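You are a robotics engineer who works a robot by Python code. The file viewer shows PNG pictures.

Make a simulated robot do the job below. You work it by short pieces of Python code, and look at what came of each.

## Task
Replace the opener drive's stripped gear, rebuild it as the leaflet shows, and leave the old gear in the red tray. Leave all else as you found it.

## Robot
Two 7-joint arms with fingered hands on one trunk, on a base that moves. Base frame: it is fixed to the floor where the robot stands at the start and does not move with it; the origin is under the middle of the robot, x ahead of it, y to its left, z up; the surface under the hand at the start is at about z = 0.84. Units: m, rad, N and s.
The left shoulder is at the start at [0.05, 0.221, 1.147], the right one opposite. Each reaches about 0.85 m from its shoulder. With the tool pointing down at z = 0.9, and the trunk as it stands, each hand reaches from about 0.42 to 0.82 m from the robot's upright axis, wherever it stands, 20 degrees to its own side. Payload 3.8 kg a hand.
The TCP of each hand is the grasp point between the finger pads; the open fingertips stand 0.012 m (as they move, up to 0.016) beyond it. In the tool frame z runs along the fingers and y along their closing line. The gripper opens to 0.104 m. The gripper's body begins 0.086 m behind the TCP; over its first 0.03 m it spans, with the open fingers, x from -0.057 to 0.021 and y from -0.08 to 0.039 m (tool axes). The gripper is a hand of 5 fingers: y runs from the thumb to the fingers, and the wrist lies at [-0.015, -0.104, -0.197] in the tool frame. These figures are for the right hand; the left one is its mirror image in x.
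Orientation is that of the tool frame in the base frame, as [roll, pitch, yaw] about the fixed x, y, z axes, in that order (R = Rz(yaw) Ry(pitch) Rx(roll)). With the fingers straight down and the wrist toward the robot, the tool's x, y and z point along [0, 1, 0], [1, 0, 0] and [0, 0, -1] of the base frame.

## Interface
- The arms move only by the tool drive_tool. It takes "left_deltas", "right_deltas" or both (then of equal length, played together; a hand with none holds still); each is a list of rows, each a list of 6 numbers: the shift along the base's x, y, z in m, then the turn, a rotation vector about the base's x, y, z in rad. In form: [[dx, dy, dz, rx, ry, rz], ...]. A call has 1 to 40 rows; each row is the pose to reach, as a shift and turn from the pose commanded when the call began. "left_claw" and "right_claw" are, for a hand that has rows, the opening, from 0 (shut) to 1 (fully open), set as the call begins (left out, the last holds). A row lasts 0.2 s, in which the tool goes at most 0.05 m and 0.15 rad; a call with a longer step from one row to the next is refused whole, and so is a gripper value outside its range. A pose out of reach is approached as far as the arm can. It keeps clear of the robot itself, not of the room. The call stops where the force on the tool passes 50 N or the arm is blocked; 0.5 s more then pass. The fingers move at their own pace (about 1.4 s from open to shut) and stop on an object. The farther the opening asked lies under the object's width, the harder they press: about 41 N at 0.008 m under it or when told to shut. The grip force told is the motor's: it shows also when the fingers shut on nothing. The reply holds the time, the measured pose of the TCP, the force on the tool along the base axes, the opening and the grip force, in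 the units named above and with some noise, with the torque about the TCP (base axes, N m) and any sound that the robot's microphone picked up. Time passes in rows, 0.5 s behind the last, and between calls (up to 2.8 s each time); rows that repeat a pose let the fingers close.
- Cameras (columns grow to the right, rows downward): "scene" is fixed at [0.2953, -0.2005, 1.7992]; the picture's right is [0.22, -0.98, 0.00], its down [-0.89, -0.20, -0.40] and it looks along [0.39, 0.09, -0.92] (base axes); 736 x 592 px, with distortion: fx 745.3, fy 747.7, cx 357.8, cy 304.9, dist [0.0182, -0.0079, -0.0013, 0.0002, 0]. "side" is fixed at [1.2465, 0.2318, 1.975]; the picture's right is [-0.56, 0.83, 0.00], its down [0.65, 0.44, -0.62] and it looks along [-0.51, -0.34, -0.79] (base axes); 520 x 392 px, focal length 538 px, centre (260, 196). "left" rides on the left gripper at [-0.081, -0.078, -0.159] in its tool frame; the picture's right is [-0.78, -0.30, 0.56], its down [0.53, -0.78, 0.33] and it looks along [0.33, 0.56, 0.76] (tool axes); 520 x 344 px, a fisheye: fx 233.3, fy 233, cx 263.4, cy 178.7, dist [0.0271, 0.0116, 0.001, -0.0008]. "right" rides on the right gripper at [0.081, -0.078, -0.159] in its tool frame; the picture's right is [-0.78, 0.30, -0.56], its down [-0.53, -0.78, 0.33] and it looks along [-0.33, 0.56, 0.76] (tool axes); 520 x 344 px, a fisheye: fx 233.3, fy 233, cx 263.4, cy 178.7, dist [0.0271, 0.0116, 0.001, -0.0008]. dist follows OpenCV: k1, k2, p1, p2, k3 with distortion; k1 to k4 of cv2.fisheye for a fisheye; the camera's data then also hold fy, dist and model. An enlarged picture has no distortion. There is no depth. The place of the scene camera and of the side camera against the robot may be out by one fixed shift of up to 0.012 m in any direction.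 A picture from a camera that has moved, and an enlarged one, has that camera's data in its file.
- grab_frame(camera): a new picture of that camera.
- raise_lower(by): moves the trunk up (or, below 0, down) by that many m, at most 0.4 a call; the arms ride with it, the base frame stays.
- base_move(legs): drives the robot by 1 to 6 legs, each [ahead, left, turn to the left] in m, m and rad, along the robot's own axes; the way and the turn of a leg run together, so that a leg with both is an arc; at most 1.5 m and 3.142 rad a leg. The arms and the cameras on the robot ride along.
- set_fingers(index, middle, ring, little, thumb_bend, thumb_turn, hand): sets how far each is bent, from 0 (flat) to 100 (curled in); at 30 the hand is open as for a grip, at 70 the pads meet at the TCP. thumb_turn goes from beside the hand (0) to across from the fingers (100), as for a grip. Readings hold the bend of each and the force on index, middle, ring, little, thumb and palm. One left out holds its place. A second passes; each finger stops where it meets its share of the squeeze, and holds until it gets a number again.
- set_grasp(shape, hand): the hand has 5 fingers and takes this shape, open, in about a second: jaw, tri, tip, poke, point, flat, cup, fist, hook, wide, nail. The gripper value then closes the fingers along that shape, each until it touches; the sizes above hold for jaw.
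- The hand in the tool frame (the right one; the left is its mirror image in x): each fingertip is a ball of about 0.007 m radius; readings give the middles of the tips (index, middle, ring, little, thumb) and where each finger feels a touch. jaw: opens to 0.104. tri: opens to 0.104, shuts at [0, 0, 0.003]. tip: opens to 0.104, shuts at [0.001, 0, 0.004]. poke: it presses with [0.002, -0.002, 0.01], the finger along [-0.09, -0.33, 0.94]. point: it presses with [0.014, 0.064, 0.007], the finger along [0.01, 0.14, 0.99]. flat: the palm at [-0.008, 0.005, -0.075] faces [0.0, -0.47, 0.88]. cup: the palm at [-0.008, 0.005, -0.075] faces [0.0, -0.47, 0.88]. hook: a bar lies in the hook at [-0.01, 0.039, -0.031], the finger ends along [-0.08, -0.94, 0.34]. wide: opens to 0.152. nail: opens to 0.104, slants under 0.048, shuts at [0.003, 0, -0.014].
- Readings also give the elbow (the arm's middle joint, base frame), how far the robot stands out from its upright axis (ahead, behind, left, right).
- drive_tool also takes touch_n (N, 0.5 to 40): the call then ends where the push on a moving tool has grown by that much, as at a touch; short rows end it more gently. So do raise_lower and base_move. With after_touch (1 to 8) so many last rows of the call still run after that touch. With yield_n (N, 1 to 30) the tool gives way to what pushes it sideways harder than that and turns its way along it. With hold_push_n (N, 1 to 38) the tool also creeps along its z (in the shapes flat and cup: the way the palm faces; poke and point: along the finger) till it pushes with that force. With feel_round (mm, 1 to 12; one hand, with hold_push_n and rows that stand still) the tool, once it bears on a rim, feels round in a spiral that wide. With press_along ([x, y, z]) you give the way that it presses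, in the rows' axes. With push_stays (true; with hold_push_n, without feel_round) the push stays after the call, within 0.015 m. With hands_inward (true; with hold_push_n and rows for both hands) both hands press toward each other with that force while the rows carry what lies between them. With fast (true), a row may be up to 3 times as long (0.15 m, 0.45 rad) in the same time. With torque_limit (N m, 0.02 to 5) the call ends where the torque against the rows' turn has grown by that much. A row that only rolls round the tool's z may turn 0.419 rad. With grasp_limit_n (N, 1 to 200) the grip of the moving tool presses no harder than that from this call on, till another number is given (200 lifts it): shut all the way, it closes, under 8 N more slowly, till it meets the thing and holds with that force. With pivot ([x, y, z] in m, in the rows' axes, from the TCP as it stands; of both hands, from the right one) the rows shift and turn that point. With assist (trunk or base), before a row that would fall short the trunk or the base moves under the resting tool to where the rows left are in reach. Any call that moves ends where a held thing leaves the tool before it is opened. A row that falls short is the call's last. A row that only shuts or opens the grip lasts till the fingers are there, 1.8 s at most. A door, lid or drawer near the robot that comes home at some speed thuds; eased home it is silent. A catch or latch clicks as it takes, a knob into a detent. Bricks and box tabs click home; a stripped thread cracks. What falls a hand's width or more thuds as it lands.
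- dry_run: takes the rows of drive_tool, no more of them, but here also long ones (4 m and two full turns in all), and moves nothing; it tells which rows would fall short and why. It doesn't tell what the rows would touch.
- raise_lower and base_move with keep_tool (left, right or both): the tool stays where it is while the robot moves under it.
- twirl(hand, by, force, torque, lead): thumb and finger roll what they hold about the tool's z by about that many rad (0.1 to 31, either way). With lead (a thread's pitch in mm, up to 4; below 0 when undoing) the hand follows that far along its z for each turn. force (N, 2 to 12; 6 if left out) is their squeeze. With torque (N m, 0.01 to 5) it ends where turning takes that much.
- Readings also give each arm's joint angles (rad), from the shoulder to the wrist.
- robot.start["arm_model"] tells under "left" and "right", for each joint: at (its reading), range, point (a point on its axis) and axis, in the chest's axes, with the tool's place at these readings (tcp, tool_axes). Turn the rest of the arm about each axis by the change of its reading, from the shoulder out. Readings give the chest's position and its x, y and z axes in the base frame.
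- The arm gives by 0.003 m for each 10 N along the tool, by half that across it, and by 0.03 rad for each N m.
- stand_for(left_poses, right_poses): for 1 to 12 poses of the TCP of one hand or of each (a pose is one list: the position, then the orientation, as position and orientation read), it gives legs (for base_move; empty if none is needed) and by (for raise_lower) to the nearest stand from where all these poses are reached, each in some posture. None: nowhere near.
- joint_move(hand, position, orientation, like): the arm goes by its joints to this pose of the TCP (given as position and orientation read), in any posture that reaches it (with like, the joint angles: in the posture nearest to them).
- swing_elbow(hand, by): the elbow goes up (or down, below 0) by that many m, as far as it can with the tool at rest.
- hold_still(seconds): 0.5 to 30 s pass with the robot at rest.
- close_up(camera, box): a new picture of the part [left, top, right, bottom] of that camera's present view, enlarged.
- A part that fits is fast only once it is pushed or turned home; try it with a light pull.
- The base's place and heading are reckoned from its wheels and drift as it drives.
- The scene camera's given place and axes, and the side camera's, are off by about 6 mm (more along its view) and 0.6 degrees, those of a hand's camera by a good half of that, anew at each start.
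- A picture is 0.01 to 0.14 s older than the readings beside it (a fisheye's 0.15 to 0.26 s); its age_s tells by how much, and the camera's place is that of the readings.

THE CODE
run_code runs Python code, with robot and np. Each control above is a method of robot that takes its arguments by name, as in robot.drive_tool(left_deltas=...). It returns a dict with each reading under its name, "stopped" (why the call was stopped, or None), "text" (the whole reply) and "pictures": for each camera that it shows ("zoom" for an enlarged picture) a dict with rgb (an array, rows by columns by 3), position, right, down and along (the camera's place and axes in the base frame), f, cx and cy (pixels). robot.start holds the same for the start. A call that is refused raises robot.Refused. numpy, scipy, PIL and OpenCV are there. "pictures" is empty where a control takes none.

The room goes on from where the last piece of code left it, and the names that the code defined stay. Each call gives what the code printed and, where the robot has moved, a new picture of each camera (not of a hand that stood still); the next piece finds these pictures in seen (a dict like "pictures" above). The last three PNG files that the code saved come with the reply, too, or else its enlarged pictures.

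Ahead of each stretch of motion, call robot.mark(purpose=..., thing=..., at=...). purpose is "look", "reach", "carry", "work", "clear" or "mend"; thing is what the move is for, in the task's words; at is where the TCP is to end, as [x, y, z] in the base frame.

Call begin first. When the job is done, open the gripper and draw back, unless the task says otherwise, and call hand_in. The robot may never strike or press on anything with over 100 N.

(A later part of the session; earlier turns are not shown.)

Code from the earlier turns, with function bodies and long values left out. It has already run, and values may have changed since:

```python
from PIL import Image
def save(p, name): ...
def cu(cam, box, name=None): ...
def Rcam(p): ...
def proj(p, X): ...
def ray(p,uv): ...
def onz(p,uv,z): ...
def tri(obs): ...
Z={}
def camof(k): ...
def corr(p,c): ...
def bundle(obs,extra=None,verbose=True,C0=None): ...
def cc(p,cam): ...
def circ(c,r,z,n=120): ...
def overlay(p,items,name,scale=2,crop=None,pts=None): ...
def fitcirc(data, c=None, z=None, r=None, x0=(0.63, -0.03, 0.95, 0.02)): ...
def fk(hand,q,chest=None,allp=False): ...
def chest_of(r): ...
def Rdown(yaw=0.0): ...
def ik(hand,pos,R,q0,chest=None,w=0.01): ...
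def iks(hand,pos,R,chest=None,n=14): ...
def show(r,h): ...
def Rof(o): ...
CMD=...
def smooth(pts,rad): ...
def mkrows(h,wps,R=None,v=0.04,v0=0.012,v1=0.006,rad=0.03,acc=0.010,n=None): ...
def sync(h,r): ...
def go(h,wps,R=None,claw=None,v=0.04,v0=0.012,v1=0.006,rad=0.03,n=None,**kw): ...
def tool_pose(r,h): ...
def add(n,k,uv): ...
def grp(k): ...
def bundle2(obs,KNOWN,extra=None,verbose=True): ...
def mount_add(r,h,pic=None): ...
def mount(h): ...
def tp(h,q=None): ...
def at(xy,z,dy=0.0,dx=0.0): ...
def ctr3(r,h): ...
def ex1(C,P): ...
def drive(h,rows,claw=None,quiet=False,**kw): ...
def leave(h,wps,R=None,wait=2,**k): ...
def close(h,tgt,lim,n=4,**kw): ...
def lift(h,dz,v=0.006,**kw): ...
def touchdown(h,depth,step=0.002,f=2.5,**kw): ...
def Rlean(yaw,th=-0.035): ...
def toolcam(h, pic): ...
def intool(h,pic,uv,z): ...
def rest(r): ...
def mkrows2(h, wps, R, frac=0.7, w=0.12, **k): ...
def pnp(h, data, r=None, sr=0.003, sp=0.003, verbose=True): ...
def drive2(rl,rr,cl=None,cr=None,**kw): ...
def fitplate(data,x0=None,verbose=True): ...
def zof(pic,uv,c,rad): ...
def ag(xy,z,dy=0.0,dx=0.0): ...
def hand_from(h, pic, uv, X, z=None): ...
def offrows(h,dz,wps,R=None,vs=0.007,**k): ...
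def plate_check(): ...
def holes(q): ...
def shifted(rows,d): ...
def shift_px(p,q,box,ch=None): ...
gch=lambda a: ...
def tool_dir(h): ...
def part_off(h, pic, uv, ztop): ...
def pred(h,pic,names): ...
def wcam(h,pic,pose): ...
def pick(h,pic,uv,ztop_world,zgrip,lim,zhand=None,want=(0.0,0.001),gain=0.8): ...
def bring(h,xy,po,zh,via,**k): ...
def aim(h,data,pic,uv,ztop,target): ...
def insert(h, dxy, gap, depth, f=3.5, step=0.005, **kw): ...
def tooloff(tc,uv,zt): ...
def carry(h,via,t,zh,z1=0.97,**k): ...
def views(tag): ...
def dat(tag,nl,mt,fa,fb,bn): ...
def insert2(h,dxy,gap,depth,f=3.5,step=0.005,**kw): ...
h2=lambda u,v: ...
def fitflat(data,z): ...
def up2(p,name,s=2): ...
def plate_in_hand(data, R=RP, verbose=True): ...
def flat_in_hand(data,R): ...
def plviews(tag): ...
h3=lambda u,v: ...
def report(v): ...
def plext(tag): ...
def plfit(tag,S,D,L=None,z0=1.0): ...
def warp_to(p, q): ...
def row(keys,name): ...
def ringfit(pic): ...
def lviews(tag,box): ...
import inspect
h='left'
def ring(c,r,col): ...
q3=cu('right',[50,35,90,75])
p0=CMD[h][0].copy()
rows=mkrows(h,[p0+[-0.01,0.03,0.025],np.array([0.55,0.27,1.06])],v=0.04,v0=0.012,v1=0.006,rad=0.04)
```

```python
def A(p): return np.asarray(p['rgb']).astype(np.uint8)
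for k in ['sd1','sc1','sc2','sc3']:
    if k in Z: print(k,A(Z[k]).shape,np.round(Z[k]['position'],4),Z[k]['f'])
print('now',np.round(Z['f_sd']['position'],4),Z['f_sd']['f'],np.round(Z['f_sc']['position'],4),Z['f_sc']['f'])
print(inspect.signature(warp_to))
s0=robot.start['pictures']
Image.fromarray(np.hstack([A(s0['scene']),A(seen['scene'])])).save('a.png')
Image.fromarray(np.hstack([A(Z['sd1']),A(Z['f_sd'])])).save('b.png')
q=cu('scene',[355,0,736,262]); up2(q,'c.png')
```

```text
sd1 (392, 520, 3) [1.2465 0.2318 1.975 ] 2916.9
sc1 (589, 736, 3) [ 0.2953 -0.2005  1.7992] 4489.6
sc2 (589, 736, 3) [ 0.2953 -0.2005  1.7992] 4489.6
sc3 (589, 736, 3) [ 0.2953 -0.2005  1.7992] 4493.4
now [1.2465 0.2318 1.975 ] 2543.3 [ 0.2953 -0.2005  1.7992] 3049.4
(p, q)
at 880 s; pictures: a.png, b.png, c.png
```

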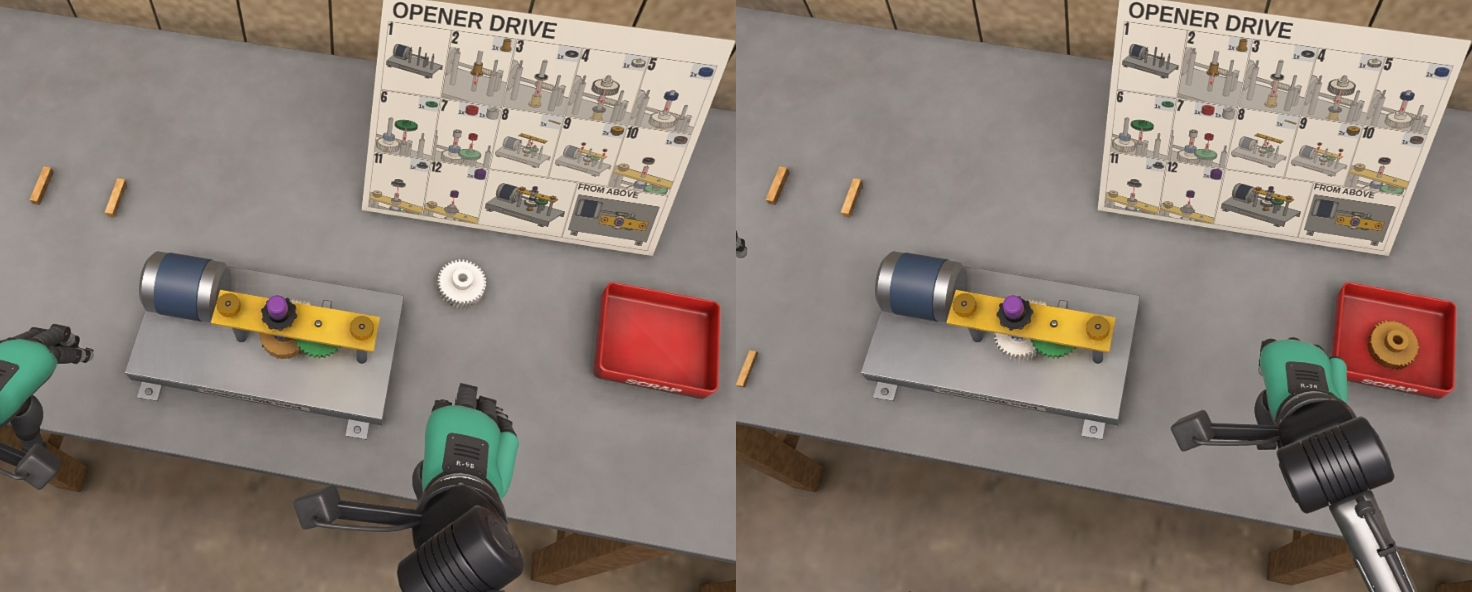

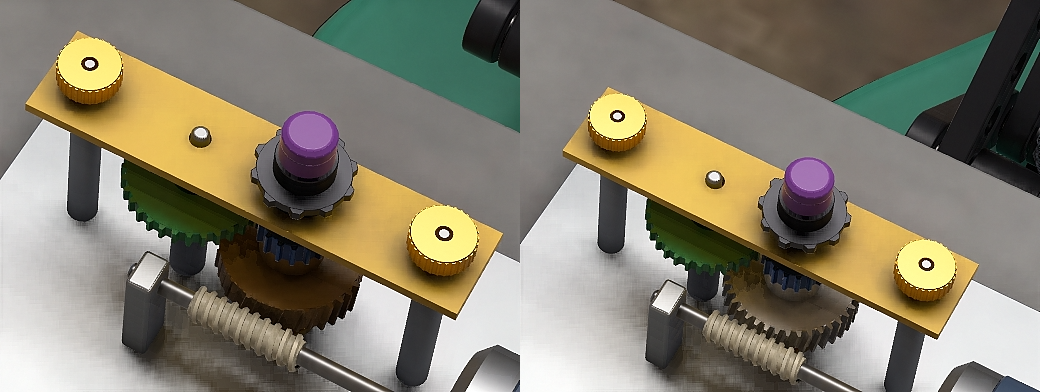

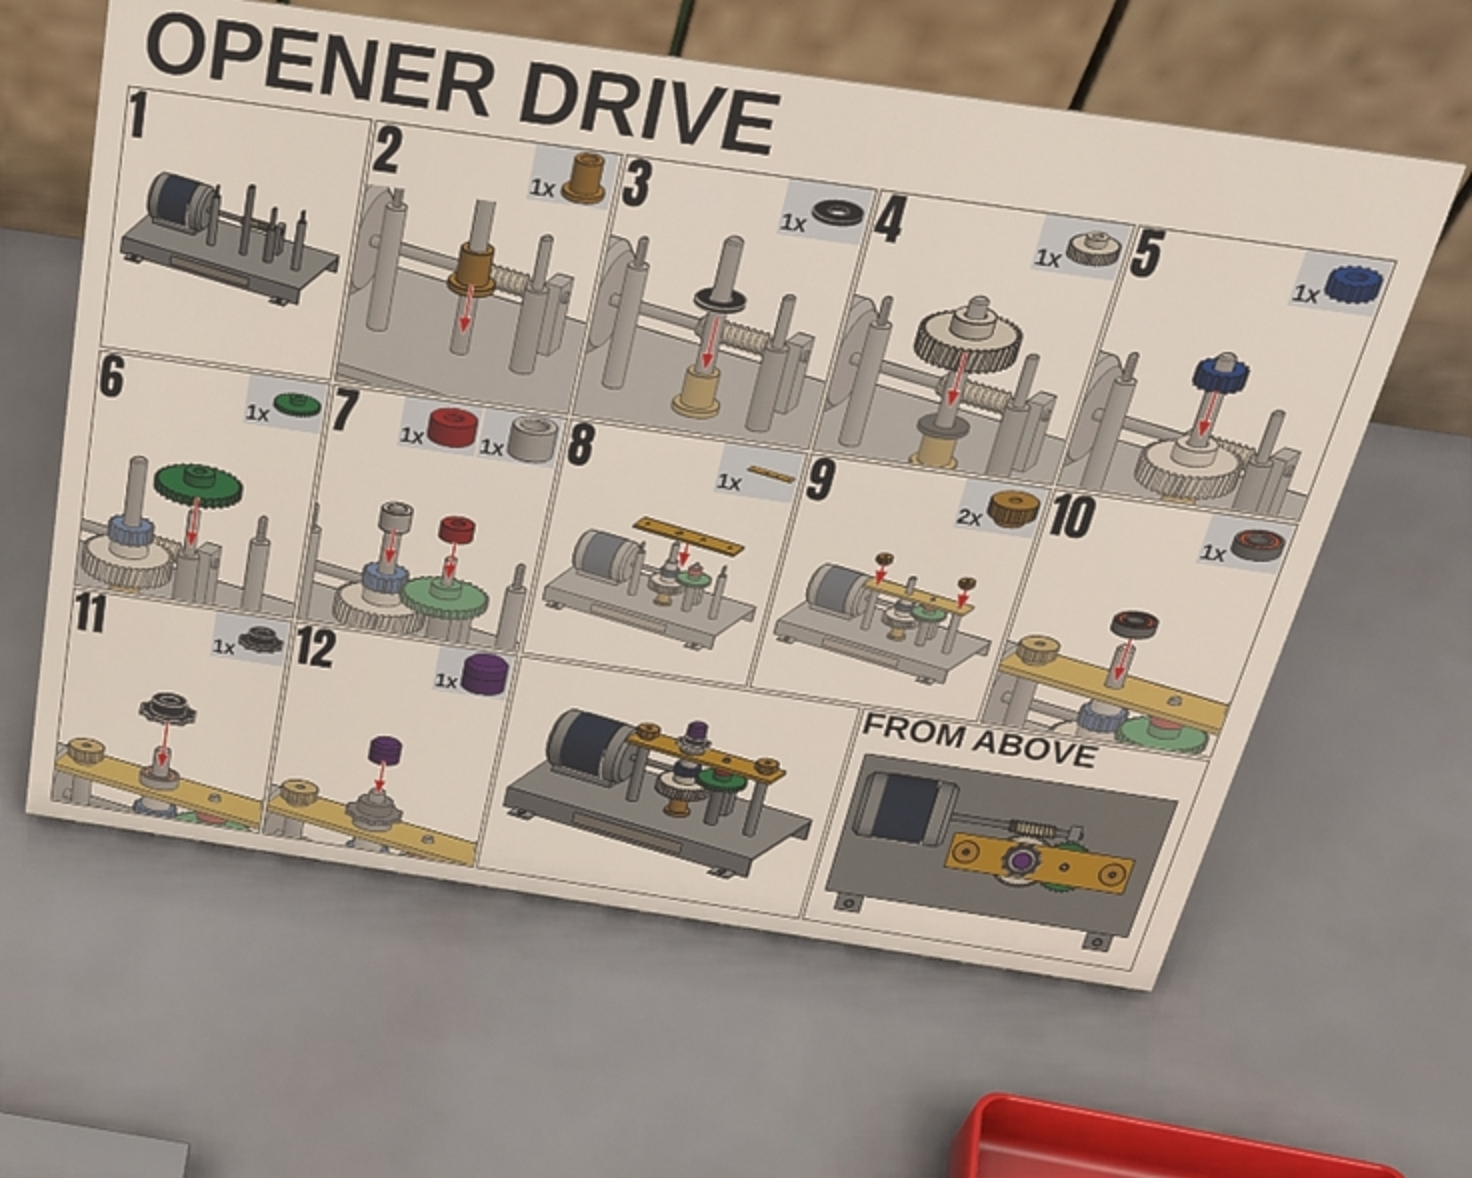

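```python
w=warp_to(Z['f_sd'],Z['sd1'])
w=np.asarray(w['rgb'] if isinstance(w,dict) else w).astype(np.uint8); o=A(Z['sd1'])
def purple(a):
    a=a.astype(int); m=(a[...,0]>a[...,1]+25)&(a[...,2]>a[...,1]+35); ys,xs=np.nonzero(m); return m.sum(),round(xs.mean(),2),round(ys.mean(),2),ys.min()
print(purple(o),purple(w))
im=np.hstack([o,w,(0.5*o+0.5*w).astype(np.uint8)]); Image.fromarray(im).save('a.png')
s1=A(seen['side']); Image.fromarray(np.hstack([A(s0['side']),s1])).save('b.png')
```

```text
(np.int64(2124), np.float64(309.88), np.float64(134.19), np.int64(111)) (np.int64(2131), np.float64(309.81), np.float64(134.22), np.int64(111))
at 880 s; pictures: a.png, b.png
```

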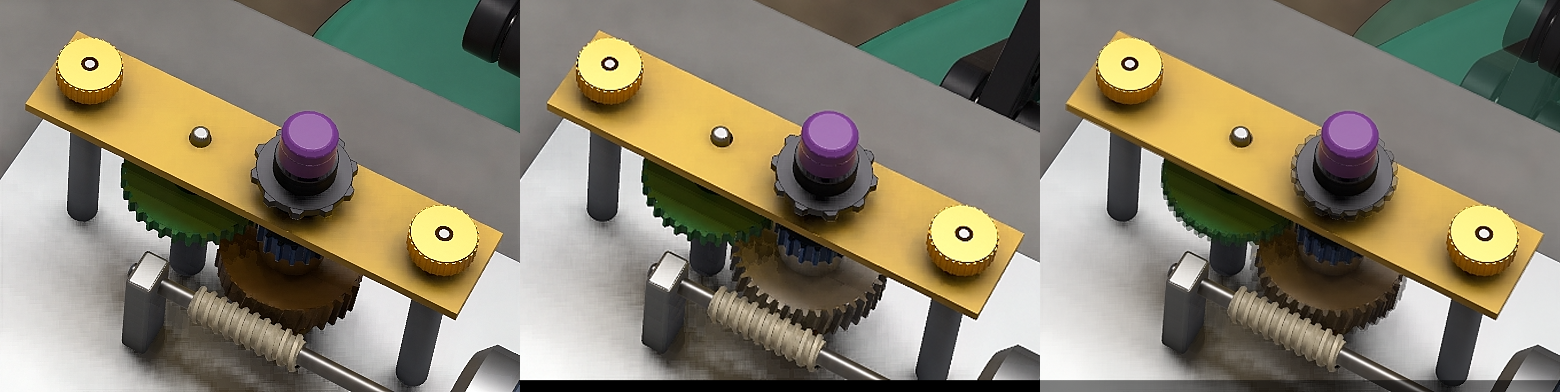

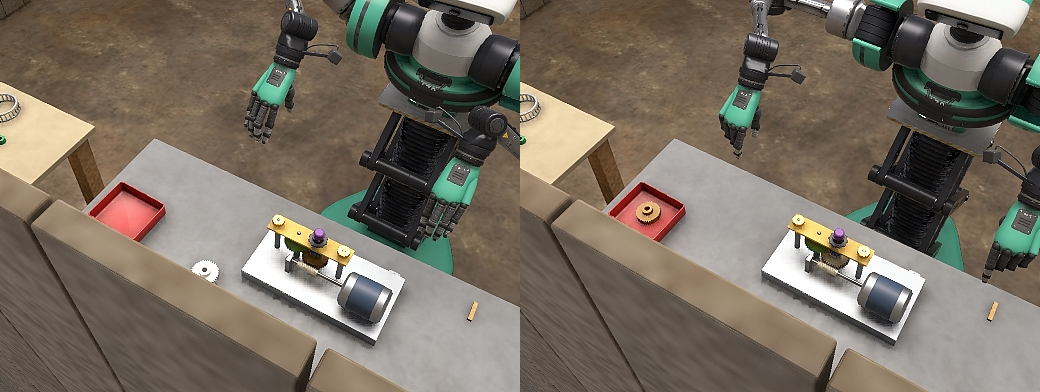

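Request:
hand_in()

```text
Handed in.
```

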